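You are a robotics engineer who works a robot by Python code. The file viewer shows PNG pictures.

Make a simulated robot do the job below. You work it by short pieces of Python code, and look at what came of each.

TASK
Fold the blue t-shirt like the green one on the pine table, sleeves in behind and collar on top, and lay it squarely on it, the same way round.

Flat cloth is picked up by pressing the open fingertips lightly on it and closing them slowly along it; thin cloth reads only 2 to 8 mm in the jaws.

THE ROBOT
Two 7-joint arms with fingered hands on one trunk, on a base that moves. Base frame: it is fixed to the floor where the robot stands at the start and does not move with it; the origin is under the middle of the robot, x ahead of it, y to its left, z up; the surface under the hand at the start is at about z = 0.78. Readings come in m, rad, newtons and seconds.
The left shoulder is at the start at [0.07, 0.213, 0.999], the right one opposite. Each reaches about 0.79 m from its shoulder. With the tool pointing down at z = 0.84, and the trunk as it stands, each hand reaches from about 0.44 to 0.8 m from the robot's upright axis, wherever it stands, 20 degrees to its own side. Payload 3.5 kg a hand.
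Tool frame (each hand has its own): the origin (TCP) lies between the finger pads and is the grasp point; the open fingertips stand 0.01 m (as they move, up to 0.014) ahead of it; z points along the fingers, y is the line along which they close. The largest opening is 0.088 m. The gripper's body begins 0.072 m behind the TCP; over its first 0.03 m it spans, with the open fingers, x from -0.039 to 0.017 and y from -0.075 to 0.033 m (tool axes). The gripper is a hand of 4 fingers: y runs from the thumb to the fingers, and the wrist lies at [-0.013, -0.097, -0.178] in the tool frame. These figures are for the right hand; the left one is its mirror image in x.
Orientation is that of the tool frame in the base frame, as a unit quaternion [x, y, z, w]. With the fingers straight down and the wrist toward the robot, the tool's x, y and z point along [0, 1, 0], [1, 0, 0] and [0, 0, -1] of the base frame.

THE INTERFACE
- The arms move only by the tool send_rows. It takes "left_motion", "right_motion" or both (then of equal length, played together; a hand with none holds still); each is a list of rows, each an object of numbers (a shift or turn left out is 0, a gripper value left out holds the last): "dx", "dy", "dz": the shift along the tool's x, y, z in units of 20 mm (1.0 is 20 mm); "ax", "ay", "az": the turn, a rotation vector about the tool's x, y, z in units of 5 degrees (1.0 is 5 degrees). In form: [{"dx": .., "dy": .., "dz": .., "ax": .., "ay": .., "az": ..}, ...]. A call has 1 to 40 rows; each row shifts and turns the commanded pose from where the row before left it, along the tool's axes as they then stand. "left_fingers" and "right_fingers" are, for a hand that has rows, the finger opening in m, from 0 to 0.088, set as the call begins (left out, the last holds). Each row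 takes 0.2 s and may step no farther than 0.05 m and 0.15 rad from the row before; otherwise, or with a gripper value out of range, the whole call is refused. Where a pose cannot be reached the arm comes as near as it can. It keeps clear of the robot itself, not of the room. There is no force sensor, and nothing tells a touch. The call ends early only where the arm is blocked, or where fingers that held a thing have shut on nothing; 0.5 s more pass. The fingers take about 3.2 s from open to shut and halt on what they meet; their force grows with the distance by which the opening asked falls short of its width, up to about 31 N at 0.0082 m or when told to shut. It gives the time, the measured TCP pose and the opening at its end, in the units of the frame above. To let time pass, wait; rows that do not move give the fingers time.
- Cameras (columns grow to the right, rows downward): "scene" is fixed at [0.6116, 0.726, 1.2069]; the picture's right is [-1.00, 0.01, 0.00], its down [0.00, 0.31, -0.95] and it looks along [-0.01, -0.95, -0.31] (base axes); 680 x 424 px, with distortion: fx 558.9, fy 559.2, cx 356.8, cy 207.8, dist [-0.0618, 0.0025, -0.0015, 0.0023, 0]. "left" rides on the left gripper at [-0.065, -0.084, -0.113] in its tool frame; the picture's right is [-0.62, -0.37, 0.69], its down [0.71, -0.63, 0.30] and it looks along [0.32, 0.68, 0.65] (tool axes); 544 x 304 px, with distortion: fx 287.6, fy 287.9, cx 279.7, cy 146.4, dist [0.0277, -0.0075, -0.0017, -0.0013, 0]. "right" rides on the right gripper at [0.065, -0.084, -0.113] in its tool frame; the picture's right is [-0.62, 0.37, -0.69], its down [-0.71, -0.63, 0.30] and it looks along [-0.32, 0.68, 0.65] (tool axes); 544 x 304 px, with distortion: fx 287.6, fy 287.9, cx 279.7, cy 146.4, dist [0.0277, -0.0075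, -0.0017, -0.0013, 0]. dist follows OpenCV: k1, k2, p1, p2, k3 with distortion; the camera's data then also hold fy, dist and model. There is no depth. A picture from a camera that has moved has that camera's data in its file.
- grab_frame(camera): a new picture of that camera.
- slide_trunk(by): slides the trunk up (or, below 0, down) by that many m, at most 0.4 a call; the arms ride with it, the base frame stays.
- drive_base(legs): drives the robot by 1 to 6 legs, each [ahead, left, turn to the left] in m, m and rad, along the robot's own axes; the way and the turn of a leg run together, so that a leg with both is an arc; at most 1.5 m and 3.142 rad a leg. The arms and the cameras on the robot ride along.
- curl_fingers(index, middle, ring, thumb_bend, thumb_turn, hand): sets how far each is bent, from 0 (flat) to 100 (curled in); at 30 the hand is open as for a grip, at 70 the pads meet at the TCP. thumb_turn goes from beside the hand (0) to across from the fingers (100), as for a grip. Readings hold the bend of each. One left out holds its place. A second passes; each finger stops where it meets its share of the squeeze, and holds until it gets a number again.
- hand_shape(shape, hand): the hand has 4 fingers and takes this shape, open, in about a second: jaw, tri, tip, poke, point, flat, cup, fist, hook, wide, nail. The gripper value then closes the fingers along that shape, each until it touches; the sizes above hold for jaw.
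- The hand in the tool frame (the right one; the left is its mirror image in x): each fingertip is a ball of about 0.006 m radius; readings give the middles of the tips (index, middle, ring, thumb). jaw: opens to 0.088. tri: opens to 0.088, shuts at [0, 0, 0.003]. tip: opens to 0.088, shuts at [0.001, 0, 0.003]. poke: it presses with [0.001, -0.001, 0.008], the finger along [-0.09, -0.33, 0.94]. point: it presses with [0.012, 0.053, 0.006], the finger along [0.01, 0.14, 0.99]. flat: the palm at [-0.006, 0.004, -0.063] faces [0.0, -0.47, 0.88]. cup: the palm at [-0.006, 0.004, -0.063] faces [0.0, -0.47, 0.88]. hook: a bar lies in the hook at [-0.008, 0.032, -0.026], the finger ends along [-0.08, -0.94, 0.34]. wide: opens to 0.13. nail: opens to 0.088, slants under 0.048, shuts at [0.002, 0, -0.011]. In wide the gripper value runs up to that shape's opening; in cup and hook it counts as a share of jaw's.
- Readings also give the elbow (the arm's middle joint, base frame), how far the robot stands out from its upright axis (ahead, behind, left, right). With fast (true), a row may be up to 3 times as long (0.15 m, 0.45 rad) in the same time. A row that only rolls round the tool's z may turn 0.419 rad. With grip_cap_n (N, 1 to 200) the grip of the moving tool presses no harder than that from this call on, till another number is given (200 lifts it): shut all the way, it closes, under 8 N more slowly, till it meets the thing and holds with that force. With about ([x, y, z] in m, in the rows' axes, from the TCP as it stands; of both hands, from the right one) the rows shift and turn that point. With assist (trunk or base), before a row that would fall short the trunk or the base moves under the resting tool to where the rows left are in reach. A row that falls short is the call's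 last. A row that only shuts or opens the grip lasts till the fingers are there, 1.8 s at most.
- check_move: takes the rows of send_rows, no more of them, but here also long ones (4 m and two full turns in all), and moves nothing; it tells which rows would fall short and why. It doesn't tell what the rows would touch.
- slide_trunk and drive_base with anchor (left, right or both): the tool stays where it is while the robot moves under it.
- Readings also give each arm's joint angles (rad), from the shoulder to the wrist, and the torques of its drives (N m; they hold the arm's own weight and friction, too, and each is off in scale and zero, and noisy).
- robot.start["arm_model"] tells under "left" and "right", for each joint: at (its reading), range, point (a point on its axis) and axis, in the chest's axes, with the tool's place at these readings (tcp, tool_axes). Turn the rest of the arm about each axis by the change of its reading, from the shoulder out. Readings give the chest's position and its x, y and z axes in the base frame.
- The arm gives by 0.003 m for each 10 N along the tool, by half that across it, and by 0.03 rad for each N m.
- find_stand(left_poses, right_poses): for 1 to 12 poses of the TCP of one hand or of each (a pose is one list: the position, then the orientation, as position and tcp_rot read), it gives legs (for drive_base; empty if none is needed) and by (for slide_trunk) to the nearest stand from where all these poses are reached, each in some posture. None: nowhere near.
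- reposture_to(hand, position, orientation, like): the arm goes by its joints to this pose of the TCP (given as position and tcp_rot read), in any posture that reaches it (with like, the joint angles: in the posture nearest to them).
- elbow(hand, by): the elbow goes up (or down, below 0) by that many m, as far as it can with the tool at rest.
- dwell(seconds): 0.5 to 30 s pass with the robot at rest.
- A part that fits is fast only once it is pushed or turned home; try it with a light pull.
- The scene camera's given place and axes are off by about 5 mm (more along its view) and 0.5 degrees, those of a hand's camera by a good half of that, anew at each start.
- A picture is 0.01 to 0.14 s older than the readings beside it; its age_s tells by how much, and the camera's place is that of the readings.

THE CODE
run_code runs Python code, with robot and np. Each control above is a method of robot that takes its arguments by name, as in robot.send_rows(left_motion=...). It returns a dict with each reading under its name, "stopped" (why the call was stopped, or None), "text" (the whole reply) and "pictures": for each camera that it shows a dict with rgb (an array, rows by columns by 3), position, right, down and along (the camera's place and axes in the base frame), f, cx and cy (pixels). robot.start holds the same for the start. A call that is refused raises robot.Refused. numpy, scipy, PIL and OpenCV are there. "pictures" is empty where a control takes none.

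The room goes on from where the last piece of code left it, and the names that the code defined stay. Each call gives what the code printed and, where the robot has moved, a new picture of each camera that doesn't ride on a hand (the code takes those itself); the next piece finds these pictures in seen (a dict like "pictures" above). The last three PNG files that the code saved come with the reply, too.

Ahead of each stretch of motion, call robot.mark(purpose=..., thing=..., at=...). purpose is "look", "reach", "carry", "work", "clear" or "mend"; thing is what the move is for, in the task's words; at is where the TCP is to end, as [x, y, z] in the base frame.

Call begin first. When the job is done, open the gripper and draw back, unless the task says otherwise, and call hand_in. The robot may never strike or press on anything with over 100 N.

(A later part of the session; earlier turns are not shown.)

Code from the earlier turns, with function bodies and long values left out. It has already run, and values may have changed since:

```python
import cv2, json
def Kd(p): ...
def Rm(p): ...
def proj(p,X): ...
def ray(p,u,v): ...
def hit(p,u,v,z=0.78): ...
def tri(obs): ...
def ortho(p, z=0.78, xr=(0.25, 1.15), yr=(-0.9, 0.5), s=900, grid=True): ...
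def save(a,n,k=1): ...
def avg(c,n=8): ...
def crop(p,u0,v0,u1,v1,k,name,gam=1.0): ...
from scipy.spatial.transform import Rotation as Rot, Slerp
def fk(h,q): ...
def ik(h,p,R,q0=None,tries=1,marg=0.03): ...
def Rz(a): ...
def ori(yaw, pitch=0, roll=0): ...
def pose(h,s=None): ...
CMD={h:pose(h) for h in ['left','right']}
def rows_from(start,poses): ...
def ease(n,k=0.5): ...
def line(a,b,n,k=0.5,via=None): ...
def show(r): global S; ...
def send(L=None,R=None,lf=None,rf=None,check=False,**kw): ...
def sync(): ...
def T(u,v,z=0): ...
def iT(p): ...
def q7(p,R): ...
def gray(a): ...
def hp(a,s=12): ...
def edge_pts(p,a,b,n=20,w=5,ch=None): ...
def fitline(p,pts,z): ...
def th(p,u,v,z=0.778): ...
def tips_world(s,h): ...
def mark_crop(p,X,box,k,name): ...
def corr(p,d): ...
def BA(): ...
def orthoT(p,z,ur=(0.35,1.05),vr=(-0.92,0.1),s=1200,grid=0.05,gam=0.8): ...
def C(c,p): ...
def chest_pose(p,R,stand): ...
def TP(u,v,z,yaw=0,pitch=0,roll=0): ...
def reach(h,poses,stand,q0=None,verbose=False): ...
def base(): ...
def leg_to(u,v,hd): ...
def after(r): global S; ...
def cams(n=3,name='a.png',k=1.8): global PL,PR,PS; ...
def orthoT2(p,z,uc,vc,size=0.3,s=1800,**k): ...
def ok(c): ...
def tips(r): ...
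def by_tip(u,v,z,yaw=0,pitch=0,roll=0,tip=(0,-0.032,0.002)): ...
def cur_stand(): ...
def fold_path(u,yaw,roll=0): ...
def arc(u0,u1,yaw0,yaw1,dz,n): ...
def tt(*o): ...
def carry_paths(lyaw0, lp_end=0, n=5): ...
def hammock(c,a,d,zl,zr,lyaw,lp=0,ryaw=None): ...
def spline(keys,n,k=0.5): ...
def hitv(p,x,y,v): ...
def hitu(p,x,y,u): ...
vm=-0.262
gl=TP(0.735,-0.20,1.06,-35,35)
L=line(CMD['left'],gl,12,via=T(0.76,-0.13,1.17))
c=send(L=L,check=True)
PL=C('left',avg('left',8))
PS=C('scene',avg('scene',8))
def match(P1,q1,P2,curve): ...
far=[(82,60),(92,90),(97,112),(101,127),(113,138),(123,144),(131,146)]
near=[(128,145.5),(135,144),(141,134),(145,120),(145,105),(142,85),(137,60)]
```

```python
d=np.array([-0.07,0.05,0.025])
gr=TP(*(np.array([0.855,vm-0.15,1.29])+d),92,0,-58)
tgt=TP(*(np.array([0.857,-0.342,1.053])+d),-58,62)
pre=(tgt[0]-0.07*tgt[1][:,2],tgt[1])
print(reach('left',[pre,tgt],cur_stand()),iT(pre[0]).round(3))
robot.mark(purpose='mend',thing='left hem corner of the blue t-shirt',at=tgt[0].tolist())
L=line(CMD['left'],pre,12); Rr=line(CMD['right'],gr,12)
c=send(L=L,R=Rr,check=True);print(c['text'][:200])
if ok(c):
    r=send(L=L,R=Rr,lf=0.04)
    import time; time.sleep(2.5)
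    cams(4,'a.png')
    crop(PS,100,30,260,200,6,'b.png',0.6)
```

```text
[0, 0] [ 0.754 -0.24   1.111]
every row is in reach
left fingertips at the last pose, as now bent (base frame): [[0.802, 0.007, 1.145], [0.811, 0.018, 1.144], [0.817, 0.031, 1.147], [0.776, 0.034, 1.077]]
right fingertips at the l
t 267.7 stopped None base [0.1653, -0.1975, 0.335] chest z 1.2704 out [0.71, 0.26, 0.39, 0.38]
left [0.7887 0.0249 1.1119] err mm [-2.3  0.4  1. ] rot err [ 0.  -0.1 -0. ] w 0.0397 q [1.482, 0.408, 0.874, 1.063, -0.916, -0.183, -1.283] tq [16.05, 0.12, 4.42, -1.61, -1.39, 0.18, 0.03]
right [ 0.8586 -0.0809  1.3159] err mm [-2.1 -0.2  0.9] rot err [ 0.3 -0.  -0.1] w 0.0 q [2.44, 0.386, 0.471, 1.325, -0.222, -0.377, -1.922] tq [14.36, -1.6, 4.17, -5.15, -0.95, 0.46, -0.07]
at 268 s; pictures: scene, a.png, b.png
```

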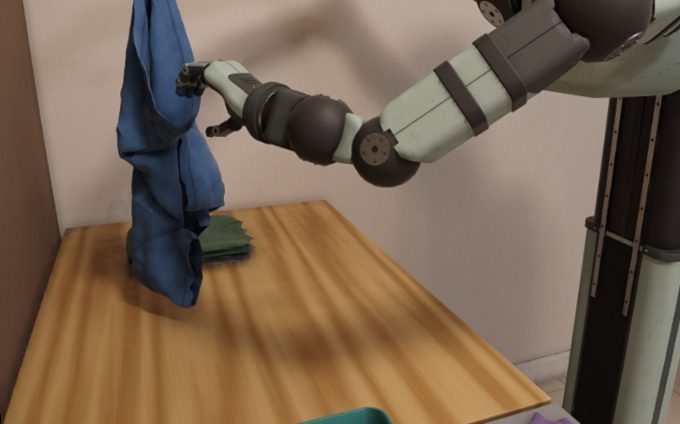

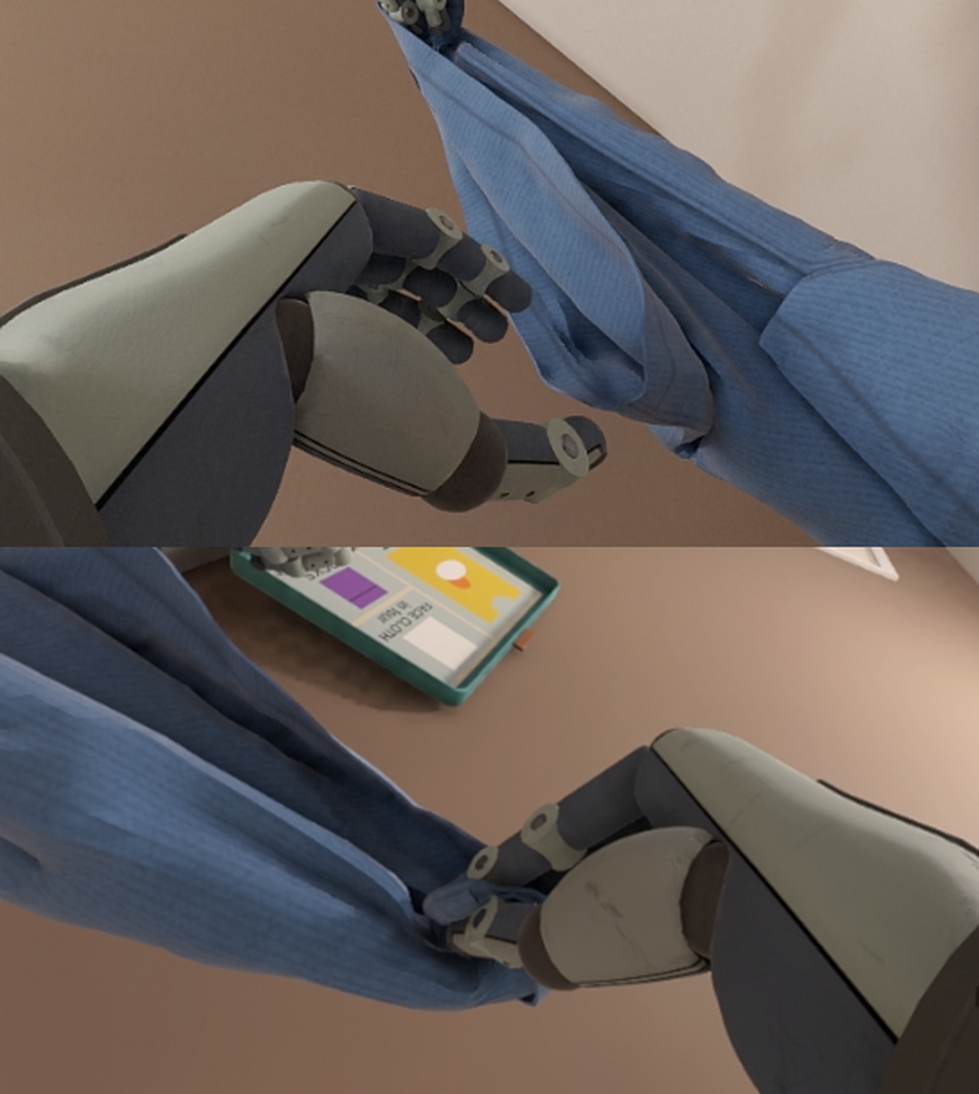

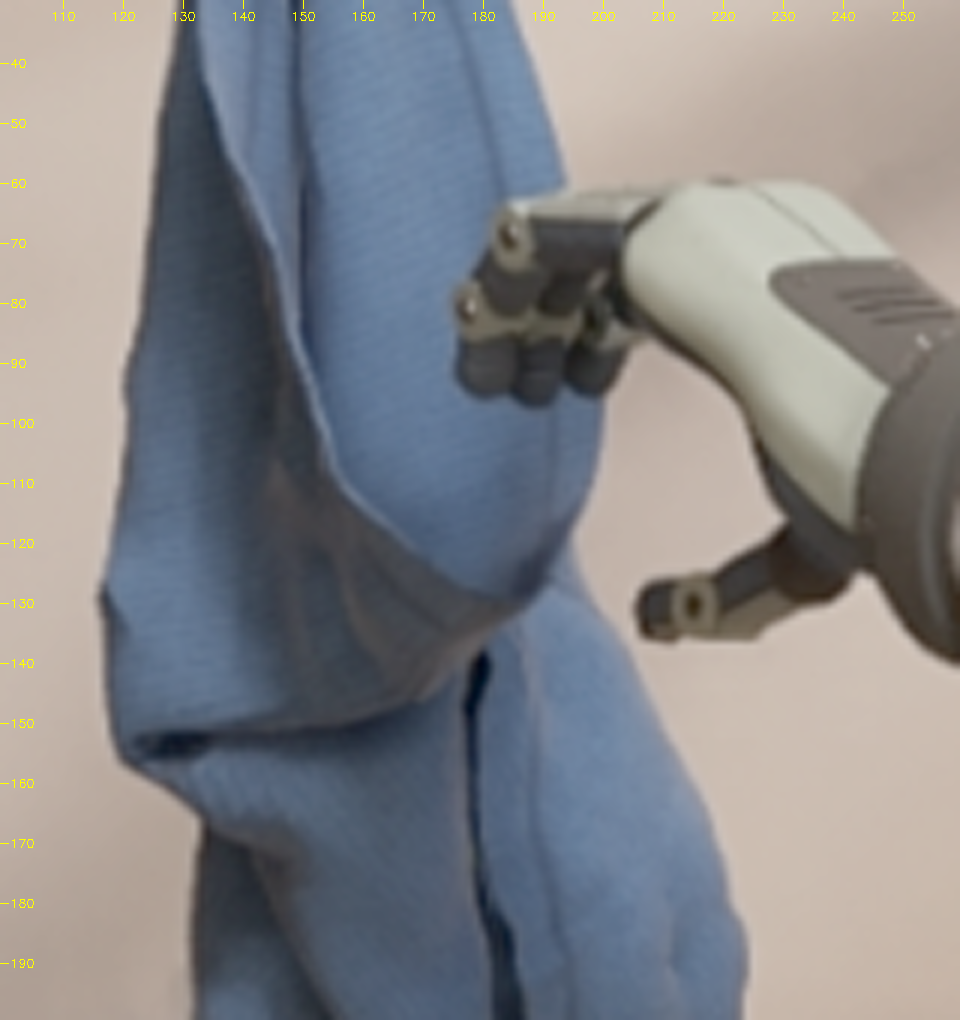

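```python
PL=C('left',avg('left',8)); PS=C('scene',avg('scene',6))
a=PL['rgb'][140:270,280:420].astype(float); g=a.mean(2); g=(g-cv2.GaussianBlur(g,(0,0),4)); 
b=np.clip(128+g*14,0,255).astype(np.uint8)
save(np.hstack([(255*(a/255)**0.6).astype(np.uint8),np.dstack([b]*3)]),'a.png',5)
far=[(140,60),(149,85),(155,108),(165,118),(175,127),(183,130)]
near=[(181,129.5),(187,128.5),(193,120),(198,110),(200,97)]
p,R=pose('left')
for q,cv_ in [((290,185),far),((306,214),far),((325,223),far),((340,228),far),((352,222),near),((357,215),near),((357,190),near)]:
    e,X,q2=match(PL,q,PS,cv_); print(q,round(e,4),X,(R.T@(T(*X)-p)).round(4))
```

```text
(290, 185) 0.0002 [ 0.8174 -0.2864  1.1374] [0.03   0.0577 0.0545]
(306, 214) 0.0 [ 0.8116 -0.2758  1.111 ] [0.0306 0.0287 0.0562]
(325, 223) 0.0 [ 0.7995 -0.275   1.0969] [0.0208 0.013  0.0565]
(340, 228) 0.0 [ 0.7911 -0.2756  1.0878] [0.0133 0.0031 0.0573]
(352, 222) 0.0 [ 0.7754 -0.2742  1.086 ] [ 0.0007 -0.0029  0.0498]
(357, 215) 0.0 [ 0.7735 -0.2796  1.087 ] [-0.0037 -0.0004  0.0524]
(357, 190) 0.0001 [ 0.7643 -0.2861  1.0981] [-0.015   0.0098  0.0478]
at 268 s; pictures: a.png
```

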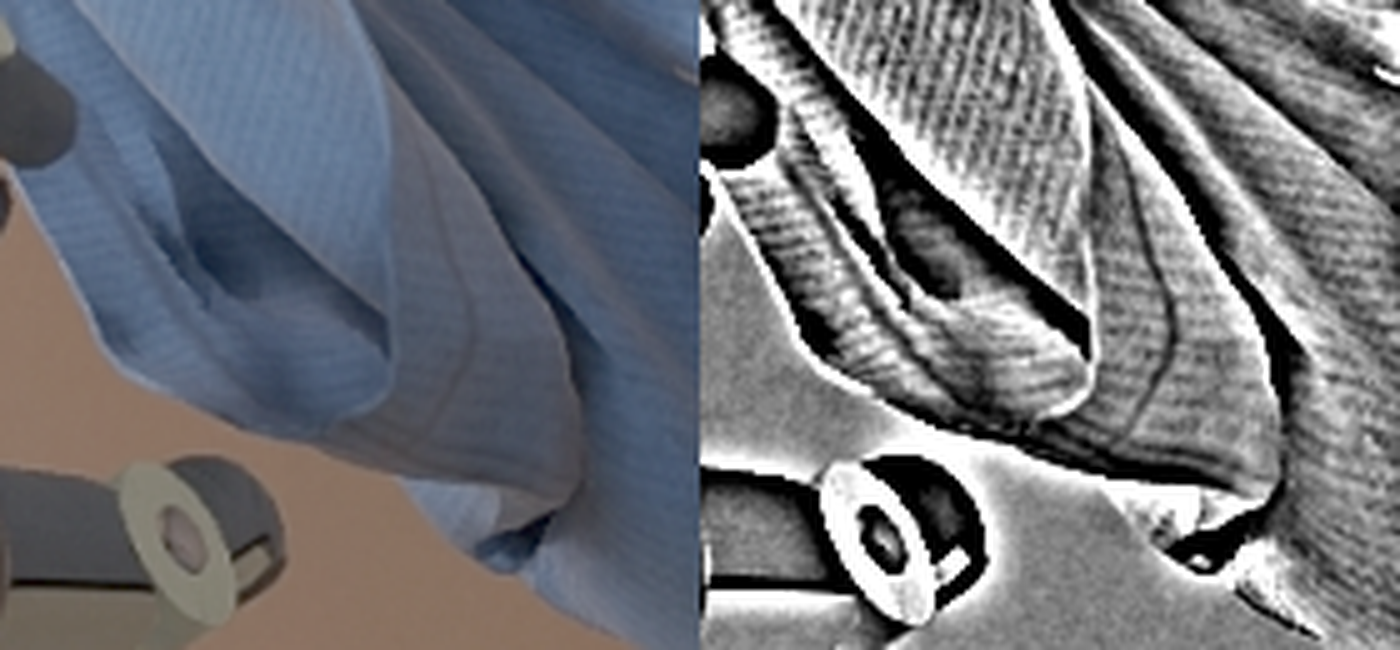

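```python
p,R=CMD['left']
goal=(p+R@np.array([-0.001,0.0,0.073]),R)
L=line(CMD['left'],goal,7)
r=send(L=L)
PL=C('left',avg('left',2)); crop(PL,220,100,420,290,4,'b.png',0.6)
r=send(L=[goal],lf=0.0); tips(r)
cams(3,'a.png')
```

```text
t 270.2 stopped None base [0.1653, -0.1975, 0.335] chest z 1.2704 out [0.74, 0.26, 0.28, 0.38]
left [ 0.8406 -0.0165  1.0767] err mm [-0.2 -0.1  0.1] rot err [-0.1 -0.3 -0.1] w 0.0397 q [1.216, 0.068, 1.115, 0.414, -0.852, -0.44, -1.201] tq [16.64, -0.49, 2.41, -1.57, -1.38, 0.29, -0.03]
right [ 0.8586 -0.0813  1.3159] err mm [-2.1 -0.6  0.9] rot err [ 0.3 -0.  -0.1] w 0.0 q [2.44, 0.386, 0.469, 1.325, -0.222, -0.375, -1.922] tq [14.36, -1.85, 4.17, -5.22, -0.93, 0.57, -0.11]
t 273.3 stopped None base [0.1653, -0.1975, 0.335] chest z 1.2704 out [0.73, 0.26, 0.28, 0.38]
left [ 0.8407 -0.0166  1.0768] err mm [-0.1 -0.2  0.2] rot err [-0.1 -0.3 -0.1] w 0.0 q [1.218, 0.07, 1.114, 0.415, -0.852, -0.438, -1.201] tq [16.39, -0.82, 2.44, -1.6, -1.26, 0.24, -0.04]
right [ 0.8588 -0.0817  1.3158] err mm [-1.9 -1.   0.8] rot err [ 0.3 -0.  -0.1] w 0.0 q [2.44, 0.386, 0.469, 1.325, -0.222, -0.375, -1.922] tq [14.99, -1.91, 4.07, -5.13, -0.87, 0.62, -0.09]
left tips z tool [0.004, 0.0045, 0.0, 0.0038] y [0.004, 0.0006, -0.0017, -0.0061] bend [70.0, 71.0, 72.0, 70.0, 100.0]
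right tips z tool [0.0024, 0.0031, -0.0007, 0.0029] y [0.0004, 0.0017, -0.002, -0.0064] bend [71.0, 71.0, 72.0, 70.0, 100.0]
at 274 s; pictures: scene, b.png, a.png
```

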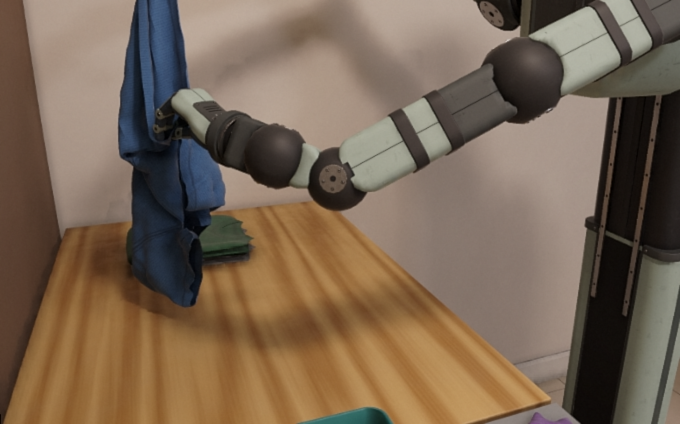

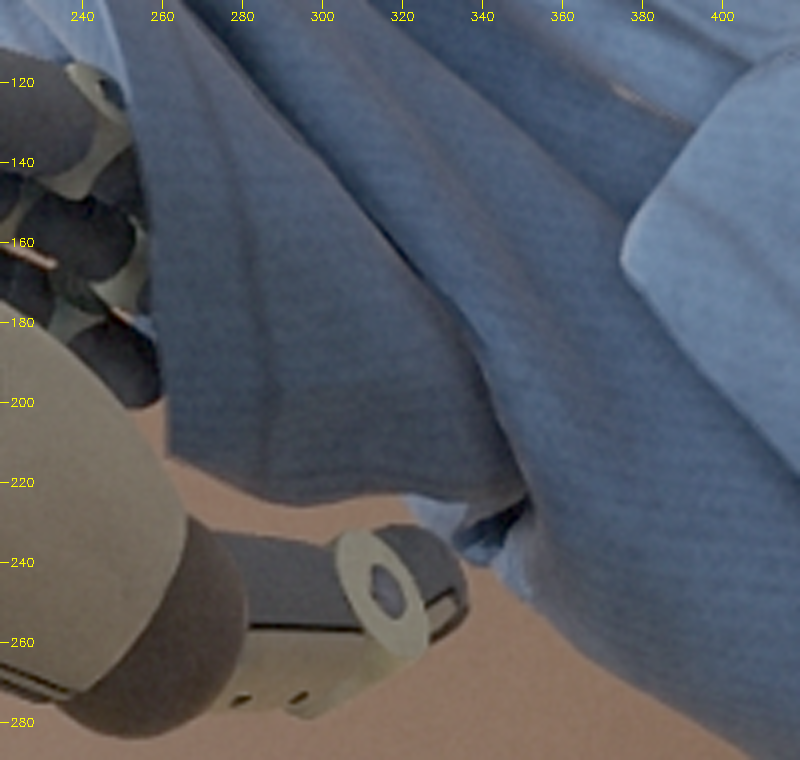

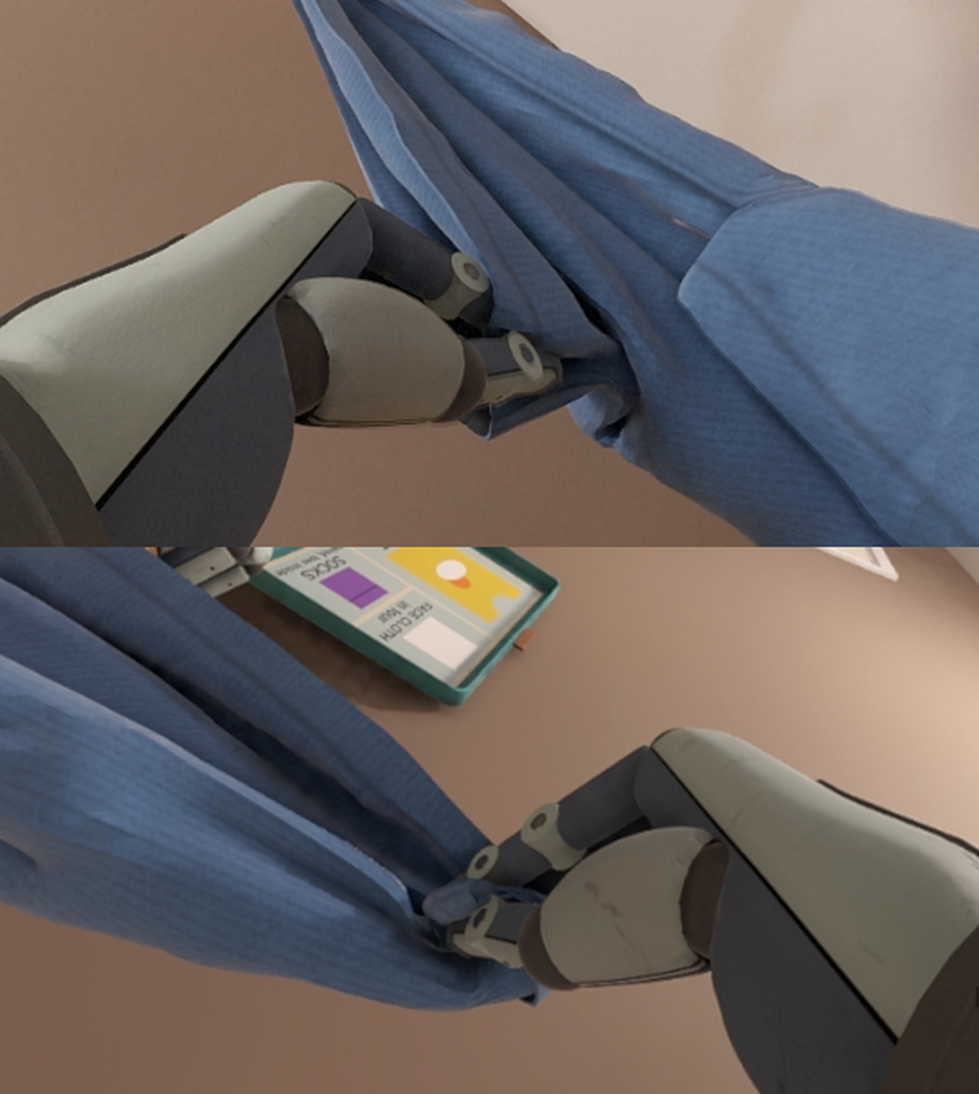

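```python
l0=iT(CMD['left'][0]); r0=iT(CMD['right'][0]); r1=np.array([0.83,-0.39,1.30]); d0=l0-r0; d1=np.array([0,0.275,0])
n=16; ts=np.clip(ease(n,0.5),0,1)
slL=Slerp([0,1],Rot.from_matrix([CMD['left'][1],TP(0,0,0,-85,0,50)[1]])); slR=Slerp([0,1],Rot.from_matrix([CMD['right'][1],TP(0,0,0,100,0,-52)[1]]))
L=[];Rr=[]
for t in ts:
    a=d0/np.linalg.norm(d0)*(1-t)+d1/np.linalg.norm(d1)*t; a/=np.linalg.norm(a); d=a*(np.linalg.norm(d0)*(1-t)+0.275*t)
    rr=r0+(r1-r0)*np.array([t**2,t,t])
    L.append((T(*(rr+d)),slL(t).as_matrix())); Rr.append((T(*rr),slR(t).as_matrix()))
c=send(L=L,R=Rr,check=True);print(c['text'][:300])
if ok(c):
    robot.mark(purpose='mend',thing='blue t-shirt, spread by its hem corners',at=L[-1][0].tolist())
    r=send(L=L,R=Rr); tips(r)
    time.sleep(2)
    cams(4,'a.png')
    crop(PS,20,0,280,350,3,'b.png',0.6)
```

```text
every row is in reach
left fingertips at the last pose, as now bent (base frame): [[0.819, 0.163, 1.294], [0.827, 0.171, 1.306], [0.831, 0.175, 1.319], [0.82, 0.169, 1.299]]
right fingertips at the last pose, as now bent (base frame): [[0.91, -0.093, 1.296], [0.917, -0.086, 1.306], [0.924, -0.087, 1
t 278.4 stopped None base [0.1653, -0.1975, 0.335] chest z 1.2699 out [0.76, 0.26, 0.32, 0.36]
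left [0.8183 0.1676 1.3008] err mm [-2.8  0.4  0.8] rot err [-0.3  0.1  0. ] w 0.0 q [2.29, 0.178, 0.229, 0.925, -0.44, -0.532, -1.494] tq [16.2, -0.26, 1.24, -5.4, -0.4, 0.57, -0.12]
right [ 0.9113 -0.0923  1.3016] err mm [-1.1 -0.1  1.6] rot err [ 0.2 -0.3 -0.1] w 0.0 q [2.096, 0.33, 0.616, 0.688, -0.33, -0.887, -1.902] tq [17.59, -0.88, 2.95, -4.84, -0.55, 0.56, -0.03]
left tips z tool [0.004, 0.0034, 0.0, 0.0009] y [0.0041, -0.0008, -0.0017, 0.0015] bend [68.0, 71.0, 72.0, 70.0, 100.0]
right tips z tool [0.0036, 0.0031, 0.0004, 0.003] y [-0.0005, 0.0017, -0.0009, -0.0063] bend [71.0, 71.0, 72.0, 70.0, 100.0]
at 280 s; pictures: scene, a.png, b.png
```

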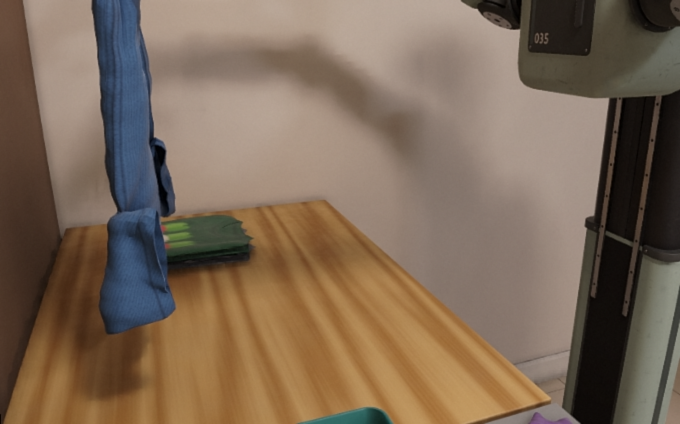

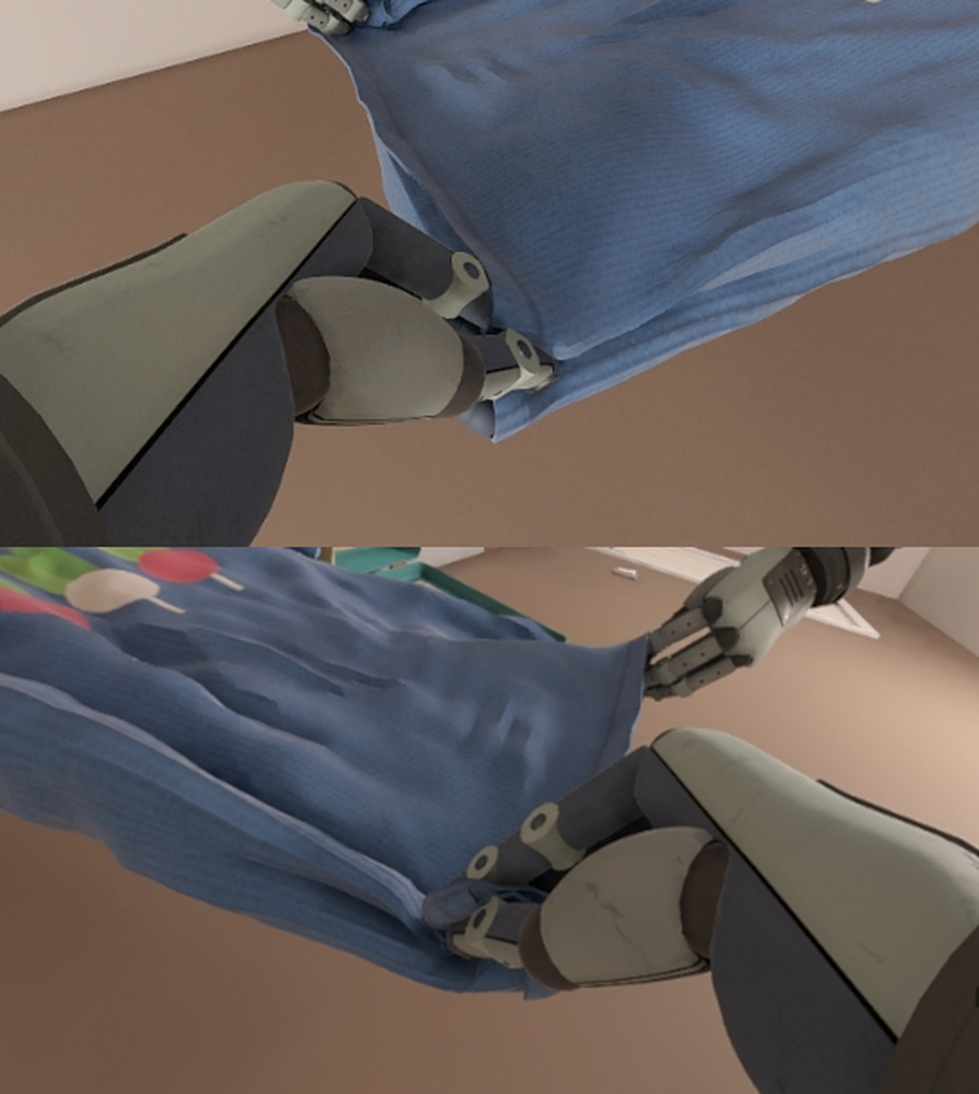

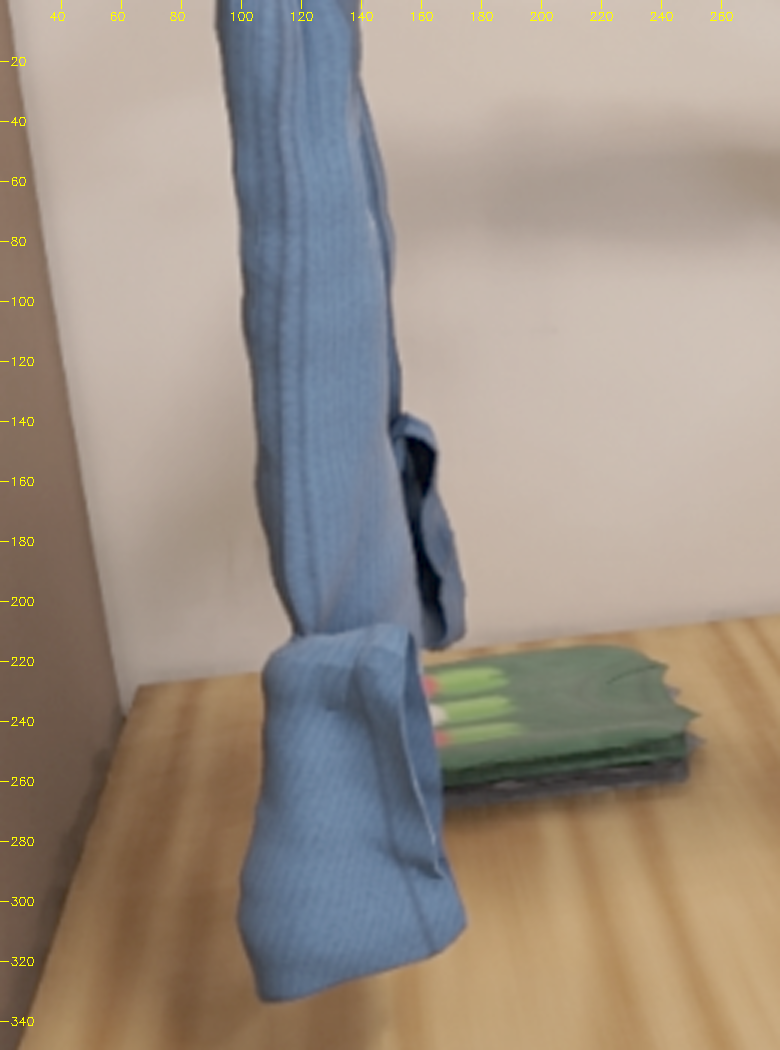

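```python
l0=iT(CMD['left'][0]); r0=iT(CMD['right'][0]); l1=np.array([0.765,-0.17,1.365]); d0=r0-l0; d1=np.array([0,-0.105,-0.25])
n=15; ts=np.clip(ease(n,0.5),0,1)
slL=Slerp([0,1],Rot.from_matrix([CMD['left'][1],TP(0,0,0,-85,-8,45)[1]])); slR=Slerp([0,1],Rot.from_matrix([CMD['right'][1],TP(0,0,0,95,15,-40)[1]]))
L=[];Rr=[]
for t in ts:
    a=d0/np.linalg.norm(d0)*(1-t)+d1/np.linalg.norm(d1)*t; a/=np.linalg.norm(a); d=a*(np.linalg.norm(d0)*(1-t)+np.linalg.norm(d1)*t)
    ll=l0+(l1-l0)*np.array([t,t,1-(1-t)**1.5])
    L.append((T(*ll),slL(t).as_matrix())); Rr.append((T(*(ll+d)),slR(t).as_matrix()))
c=send(L=L,R=Rr,check=True);print(c['text'][:300])
if ok(c):
    robot.mark(purpose='mend',thing='right hem corner of the blue t-shirt',at=Rr[-1][0].tolist())
    r=send(L=L,R=Rr)
    pre=TP(0.715,-0.345,1.115,62,55)
    R2=[CMD['right']]*5+line(CMD['right'],pre,9,via=T(0.71,-0.29,1.14))
    c=send(R=R2,check=True);print(c['text'][:300])
    if ok(c):
        r=send(R=R2,rf=0.04)
        time.sleep(2.5)
    cams(4,'a.png')
    crop(PS,60,0,320,350,3,'b.png',0.6)
```

```text
every row is in reach
left fingertips at the last pose, as now bent (base frame): [[0.775, 0.09, 1.359], [0.784, 0.097, 1.37], [0.79, 0.1, 1.383], [0.777, 0.093, 1.365]]
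right fingertips at the last pose, as now bent (base frame): [[0.808, -0.005, 1.111], [0.819, 0.0, 1.12], [0.829, -0.002, 1.131], 
t 283.8 stopped None base [0.1653, -0.1975, 0.335] chest z 1.2706 out [0.7, 0.26, 0.27, 0.37]
left [0.7754 0.0939 1.3658] err mm [-2.6  0.1  0.8] rot err [-0.3 -0.2  0. ] w 0.0 q [2.545, 0.026, 0.222, 1.047, -0.351, -0.695, -1.356] tq [13.96, 0.93, 1.03, -5.76, -0.23, 0.52, -0.09]
right [ 0.8117 -0.0048  1.1163] err mm [-1.2  0.5  1.3] rot err [-0.  -0.3  0. ] w 0.0 q [1.95, 0.349, 0.644, 1.253, -0.342, -0.325, -1.855] tq [15.93, -0.8, 4.85, -3.2, -0.99, 0.13, 0.03]
every row is in reach
right fingertips at the last pose, as now bent (base frame): [[0.782, -0.084, 1.114], [0.797, -0.085, 1.116], [0.81, -0.092, 1.115], [0.789, -0.089, 1.11]]
t 289.1 stopped None base [0.1653, -0.1975, 0.335] chest z 1.2707 out [0.7, 0.26, 0.27, 0.47]
left [0.7757 0.0932 1.366 ] err mm [-2.3 -0.6  1. ] rot err [-0.3 -0.2  0. ] w 0.0 q [2.543, 0.026, 0.222, 1.045, -0.351, -0.696, -1.356] tq [13.96, 0.58, 0.97, -5.67, -0.25, 0.51, -0.07]
right [ 0.7872 -0.0881  1.1157] err mm [-1.8 -0.2  0.7] rot err [ 0.1 -0.   0.2] w 0.0403 q [1.58, 0.735, 0.925, 1.316, -0.74, -0.445, -1.384] tq [15.3, -0.35, 5.41, -0.74, -1.21, 0.26, -0.04]
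at 290 s; pictures: scene, a.png, b.png
```

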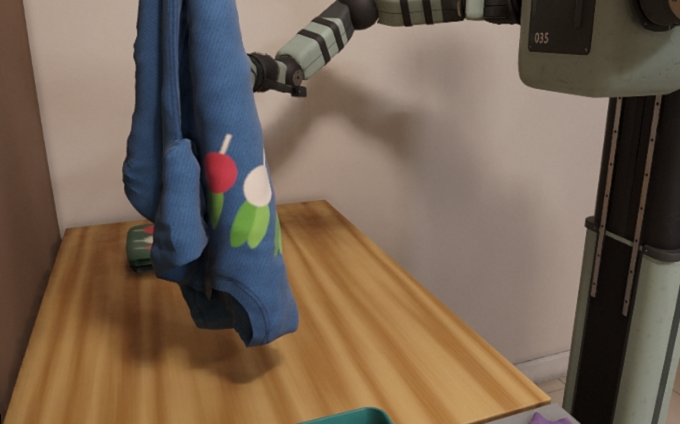

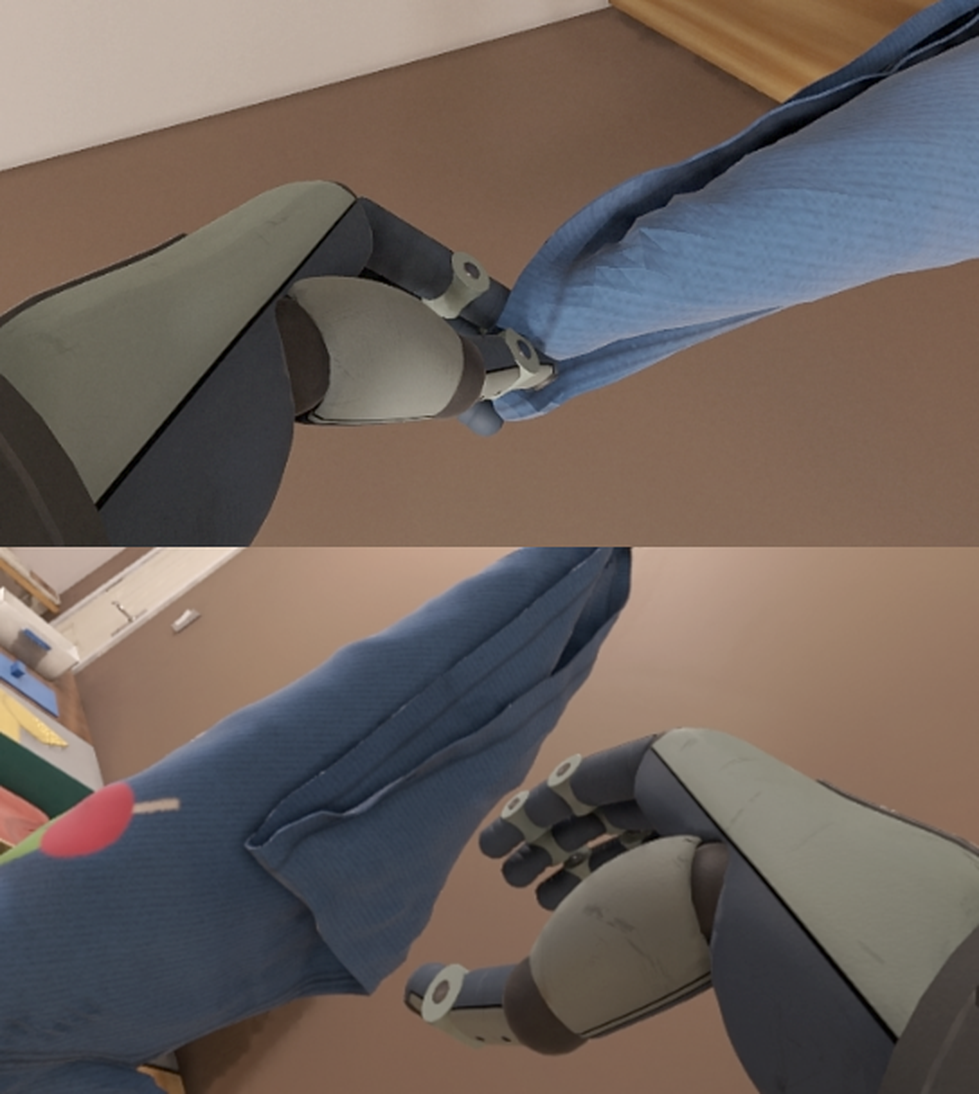

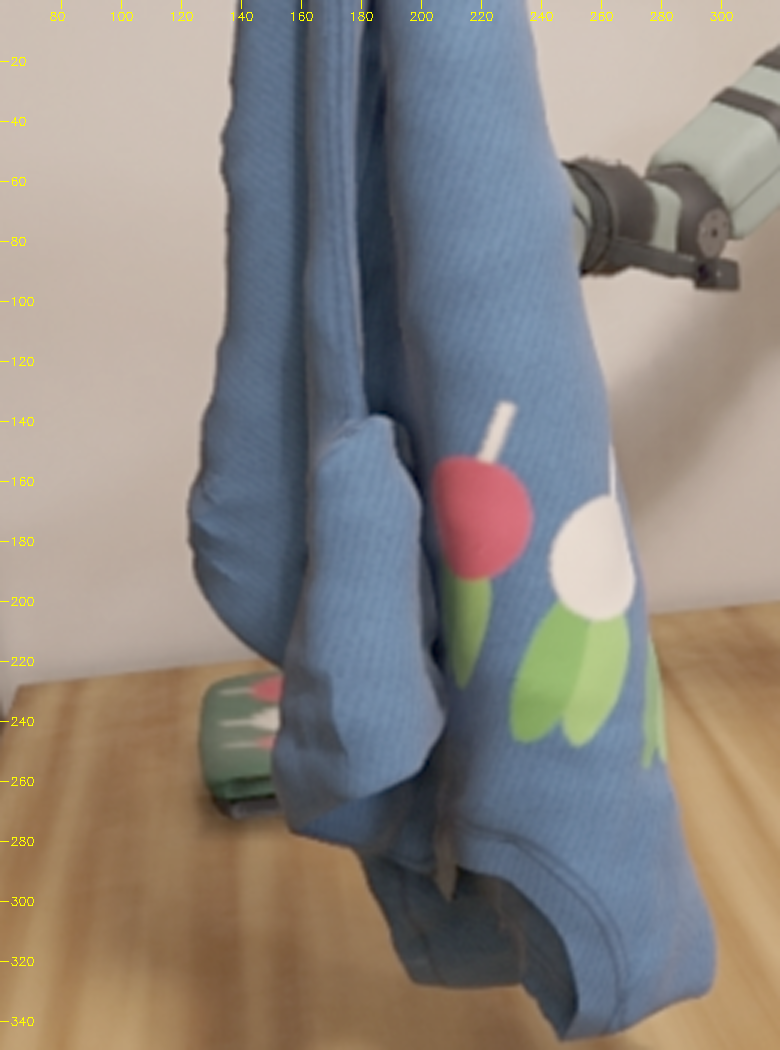

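```python
PR=C('right',avg('right',6)); PL=C('left',avg('left',6)); PR0=PR
crop(PR,100,60,300,270,5,'a.png',0.55)
crop(PL,380,0,544,120,6,'b.png',0.55)
o=np.array(PR['position']); g=pose('left')[0]
for dd in (0.16,0.19,0.22,0.25,0.28):
    X=o+ray(PR,138,166)/np.linalg.norm(ray(PR,138,166))*dd
    print(dd,iT(X).round(3),np.linalg.norm(X-g).round(3),proj(PL,X[None]).round(0),proj(PS,X[None]).round(0))
```

```text
0.16 [ 0.674 -0.304  1.082] 0.327 [[ 499. -111.]] [[260. 123.]]
0.19 [ 0.69  -0.279  1.076] 0.318 [[520. -84.]] [[252. 130.]]
0.22 [ 0.705 -0.254  1.071] 0.312 [[542. -57.]] [[244. 138.]]
0.25 [ 0.72  -0.229  1.065] 0.309 [[564. -29.]] [[236. 147.]]
0.28 [ 0.736 -0.204  1.06 ] 0.309 [[586.  -1.]] [[227. 156.]]
at 290 s; pictures: a.png, b.png
```

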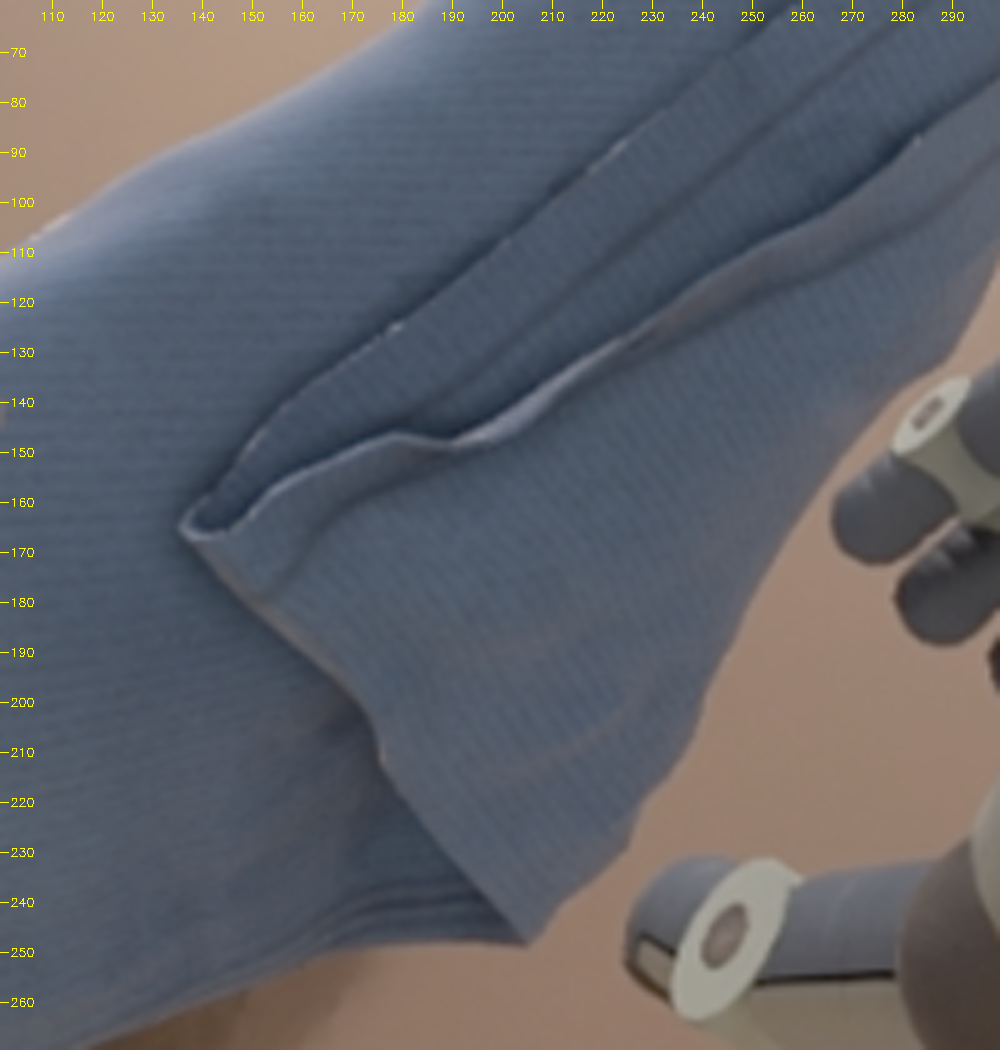

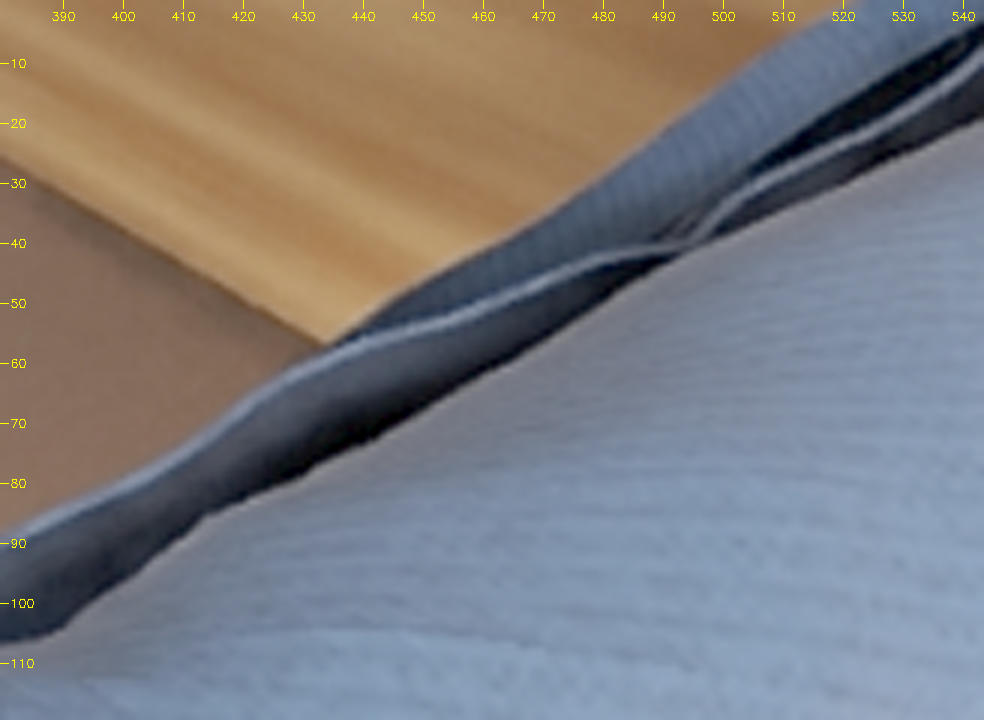

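```python
pre=TP(0.665,-0.255,1.08,-70,0,75)
R2=line(CMD['right'],pre,24,k=0.25,via=T(0.66,-0.33,1.10))
c=send(R=R2,check=True);print(c['text'][:300])
if ok(c):
    robot.mark(purpose='mend',thing='right hem corner of the blue t-shirt',at=T(0.75,-0.205,1.07).tolist())
    r=send(R=R2,rf=0.05)
    cams(4,'a.png')
```

```text
right hand would fall short: row 24 (row 24: the arm would meet the robot's body; short by 0.004 m and 0.052 rad; another posture of the arm reaches the last pose; with assist the robot looks for a place from which the rows are in reach)
right fingertips at the last pose, as now bent (base frame): [
at 290 s; pictures: scene
```

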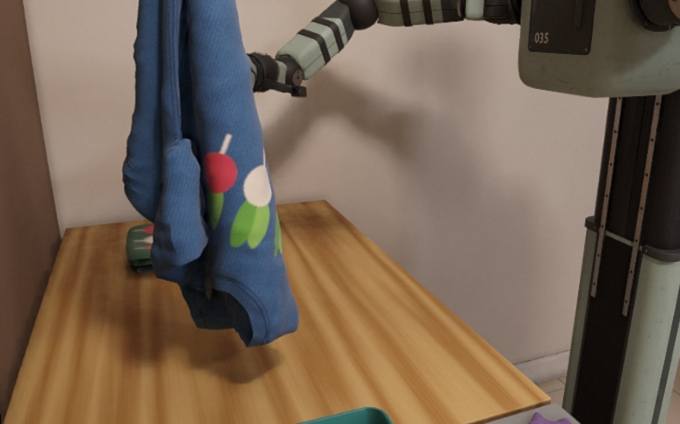

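```python
for o3 in [(-65,0,70),(-60,10,68),(-55,15,65),(-60,20,70),(-50,10,60)]:
    pre=TP(0.67,-0.255,1.08,*o3); g=TP(0.752,-0.205,1.068,*o3)
    R2=line(CMD['right'],pre,22,k=0.25,via=T(0.66,-0.33,1.10))+line(pre,g,7)
    c=send(R=R2,check=True);print(o3,'x,y,z',[iT(pre[1][:,i]).round(2).tolist() for i in range(3)],c['text'][:130])
```

```text
(-65, 0, 70) x,y,z [[0.31, 0.14, 0.94], [0.42, -0.91, 0.0], [0.85, 0.4, -0.34]] every row is in reach
right fingertips at the last pose, as now bent (base frame): [[0.797, 0.041, 1.073], [0.795, 0.039, 1.06], [
(-60, 10, 68) x,y,z [[0.24, 0.33, 0.91], [0.49, -0.85, 0.17], [0.84, 0.41, -0.37]] every row is in reach
right fingertips at the last pose, as now bent (base frame): [[0.798, 0.044, 1.078], [0.797, 0.039, 1.064], 
(-55, 15, 65) x,y,z [[0.21, 0.43, 0.88], [0.55, -0.79, 0.26], [0.81, 0.43, -0.41]] every row is in reach
right fingertips at the last pose, as now bent (base frame): [[0.799, 0.046, 1.079], [0.799, 0.04, 1.067], [
(-60, 20, 70) x,y,z [[0.14, 0.45, 0.88], [0.47, -0.81, 0.34], [0.87, 0.37, -0.32]] every row is in reach
right fingertips at the last pose, as now bent (base frame): [[0.796, 0.045, 1.082], [0.797, 0.039, 1.069], 
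(-50, 10, 60) x,y,z [[0.29, 0.44, 0.85], [0.63, -0.75, 0.17], [0.72, 0.49, -0.49]] every row is in reach
right fingertips at the last pose, as now bent (base frame): [[0.8, 0.048, 1.077], [0.799, 0.042, 1.064], [0
at 290 s; pictures: scene
```

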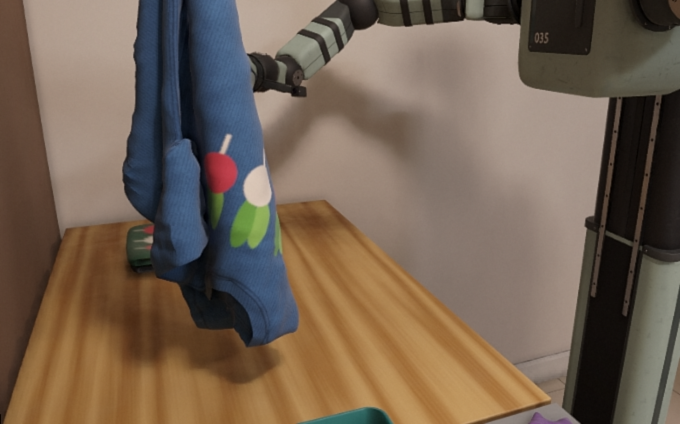

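```python
o3=(-64,5,70)
pre=TP(0.67,-0.255,1.08,*o3)
R2=line(CMD['right'],pre,20,k=0.25,via=T(0.66,-0.33,1.10))
c=send(R=R2,check=True);print(c['text'][:100])
if ok(c):
    robot.mark(purpose='mend',thing='right hem corner of the blue t-shirt',at=T(0.75,-0.205,1.07).tolist())
    r=send(R=R2,rf=0.05)
    cams(5,'a.png')
```

```text
every row is in reach
right fingertips at the last pose, as now bent (base frame): [[0.736, -0.032, 
t 295.3 stopped None base [0.1653, -0.1975, 0.335] chest z 1.2709 out [0.7, 0.26, 0.27, 0.27]
left [0.7746 0.095  1.3654] err mm [-3.4  1.2  0.4] rot err [-0.4 -0.2 -0.1] w 0.0 q [2.539, 0.026, 0.222, 1.042, -0.351, -0.696, -1.356] tq [14.07, 0.92, 1.15, -5.8, -0.26, 0.51, -0.09]
right [ 0.7149 -0.0171  1.0821] err mm [-1.8  0.9  2.1] rot err [ 0.2 -0.3 -0.1] w 0.0483 q [0.482, -0.138, 2.15, 1.674, -1.468, 0.648, -2.283] tq [9.55, -4.77, 1.8, 4.98, 0.45, -0.52, -0.05]
at 295 s; pictures: scene, a.png
```

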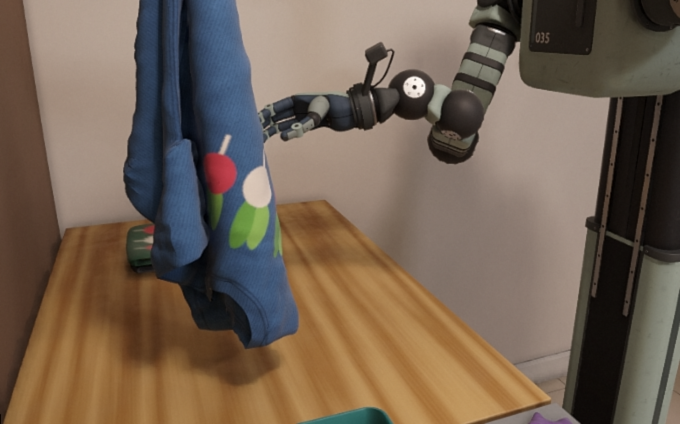

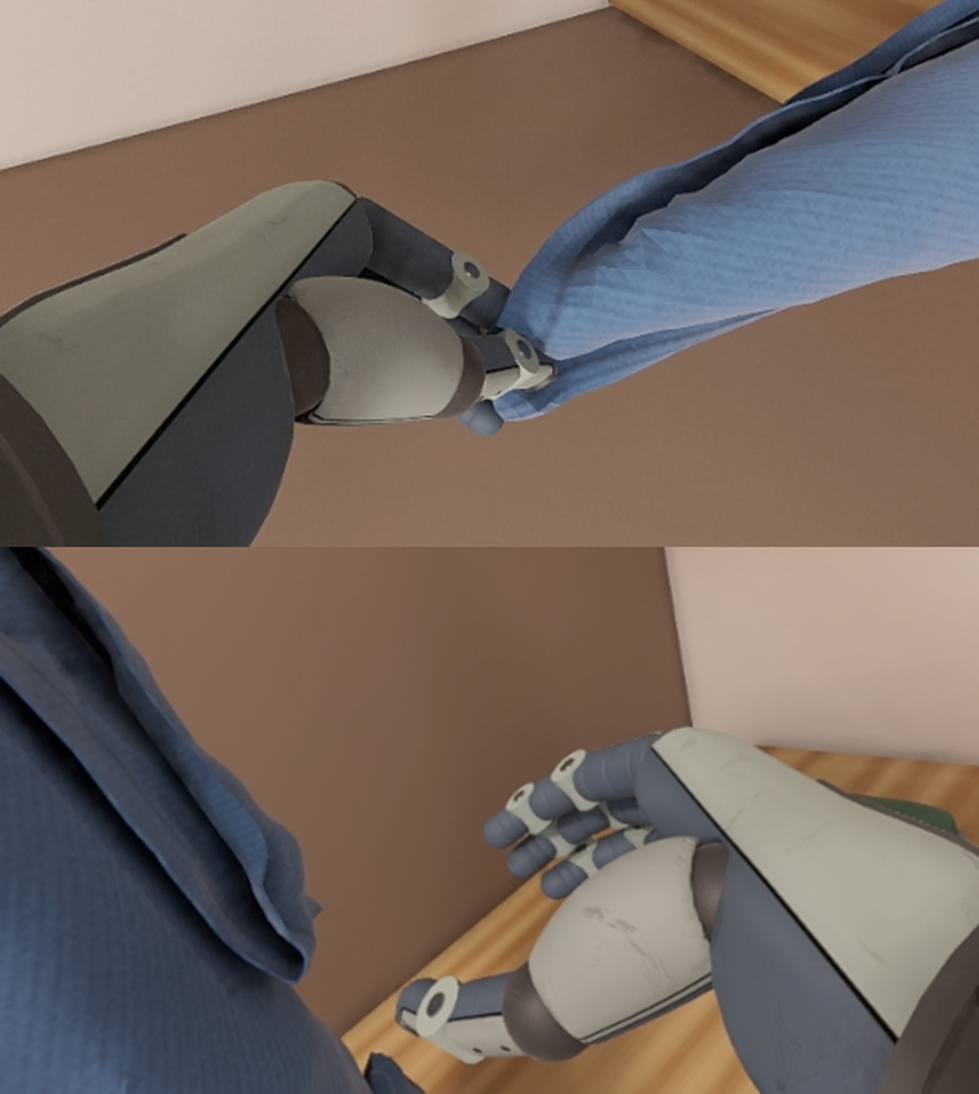

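```python
crop(PR,60,120,240,304,6,'a.png',0.5)
p,R=pose('right')
def rep(X): return X.round(4),(R.T@(T(*X)-p)).round(4)
X,e=tt((PR0,137,166),(PR,167,241));print(rep(X),e)
front=[(163,241),(145,232),(122,214),(95,183),(60,138),(30,104)]
back=[(168,241),(169,228),(152,210),(143,190),(138,170),(110,137),(85,105)]
for q in [(146,151),(156,140),(179,125),(223,89)]:
    e,X,q2=match(PR0,q,PR,front); print('front',q,round(e,4),rep(X),q2)
for q in [(148,164),(160,154),(178,147),(195,147)]:
    e,X,q2=match(PR0,q,PR,back); print('back',q,round(e,4),rep(X),q2)
print(rep(tt((PR0,205,248),(PR,178,201))[0]),tt((PR0,205,248),(PR,178,201))[1])
```

```text
(array([ 0.7322, -0.2058,  1.0575]), array([ 0.0045, -0.0174,  0.0813])) [0.0027 0.0027]
front (146, 151) 0.0 (array([ 0.7335, -0.1977,  1.0727]), array([ 0.0209, -0.0227,  0.0804])) [140.3 228.3]
front (156, 140) 0.0 (array([ 0.7332, -0.1953,  1.0852]), array([ 0.0331, -0.0239,  0.0769])) [125.2 216.5]
front (179, 125) 0.0001 (array([ 0.7382, -0.1936,  1.1089]), array([ 0.057 , -0.0211,  0.0739])) [ 96.6 184.9]
front (223, 89) 0.0014 (array([ 0.7401, -0.1935,  1.1613]), array([ 0.1067, -0.0158,  0.058 ])) [ 30. 104.]
back (148, 164) 0.0 (array([ 0.737 , -0.2098,  1.0672]), array([ 0.014 , -0.0108,  0.0806])) [161.4 219.9]
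back (160, 154) 0.0001 (array([ 0.7377, -0.2093,  1.0798]), array([ 0.0261, -0.0099,  0.0772])) [150.2 206. ]
back (178, 147) 0.0 (array([ 0.7423, -0.2129,  1.0948]), array([ 0.0406, -0.0033,  0.0747])) [141.1 182.5]
back (195, 147) 0.0001 (array([ 0.7529, -0.2152,  1.1053]), array([0.0527, 0.0043, 0.0795])) [131.8 162.7]
(array([ 0.8346, -0.2344,  1.0306]), array([0.0002, 0.0504, 0.1674])) [0.0104 0.0104]
at 295 s; pictures: a.png
```

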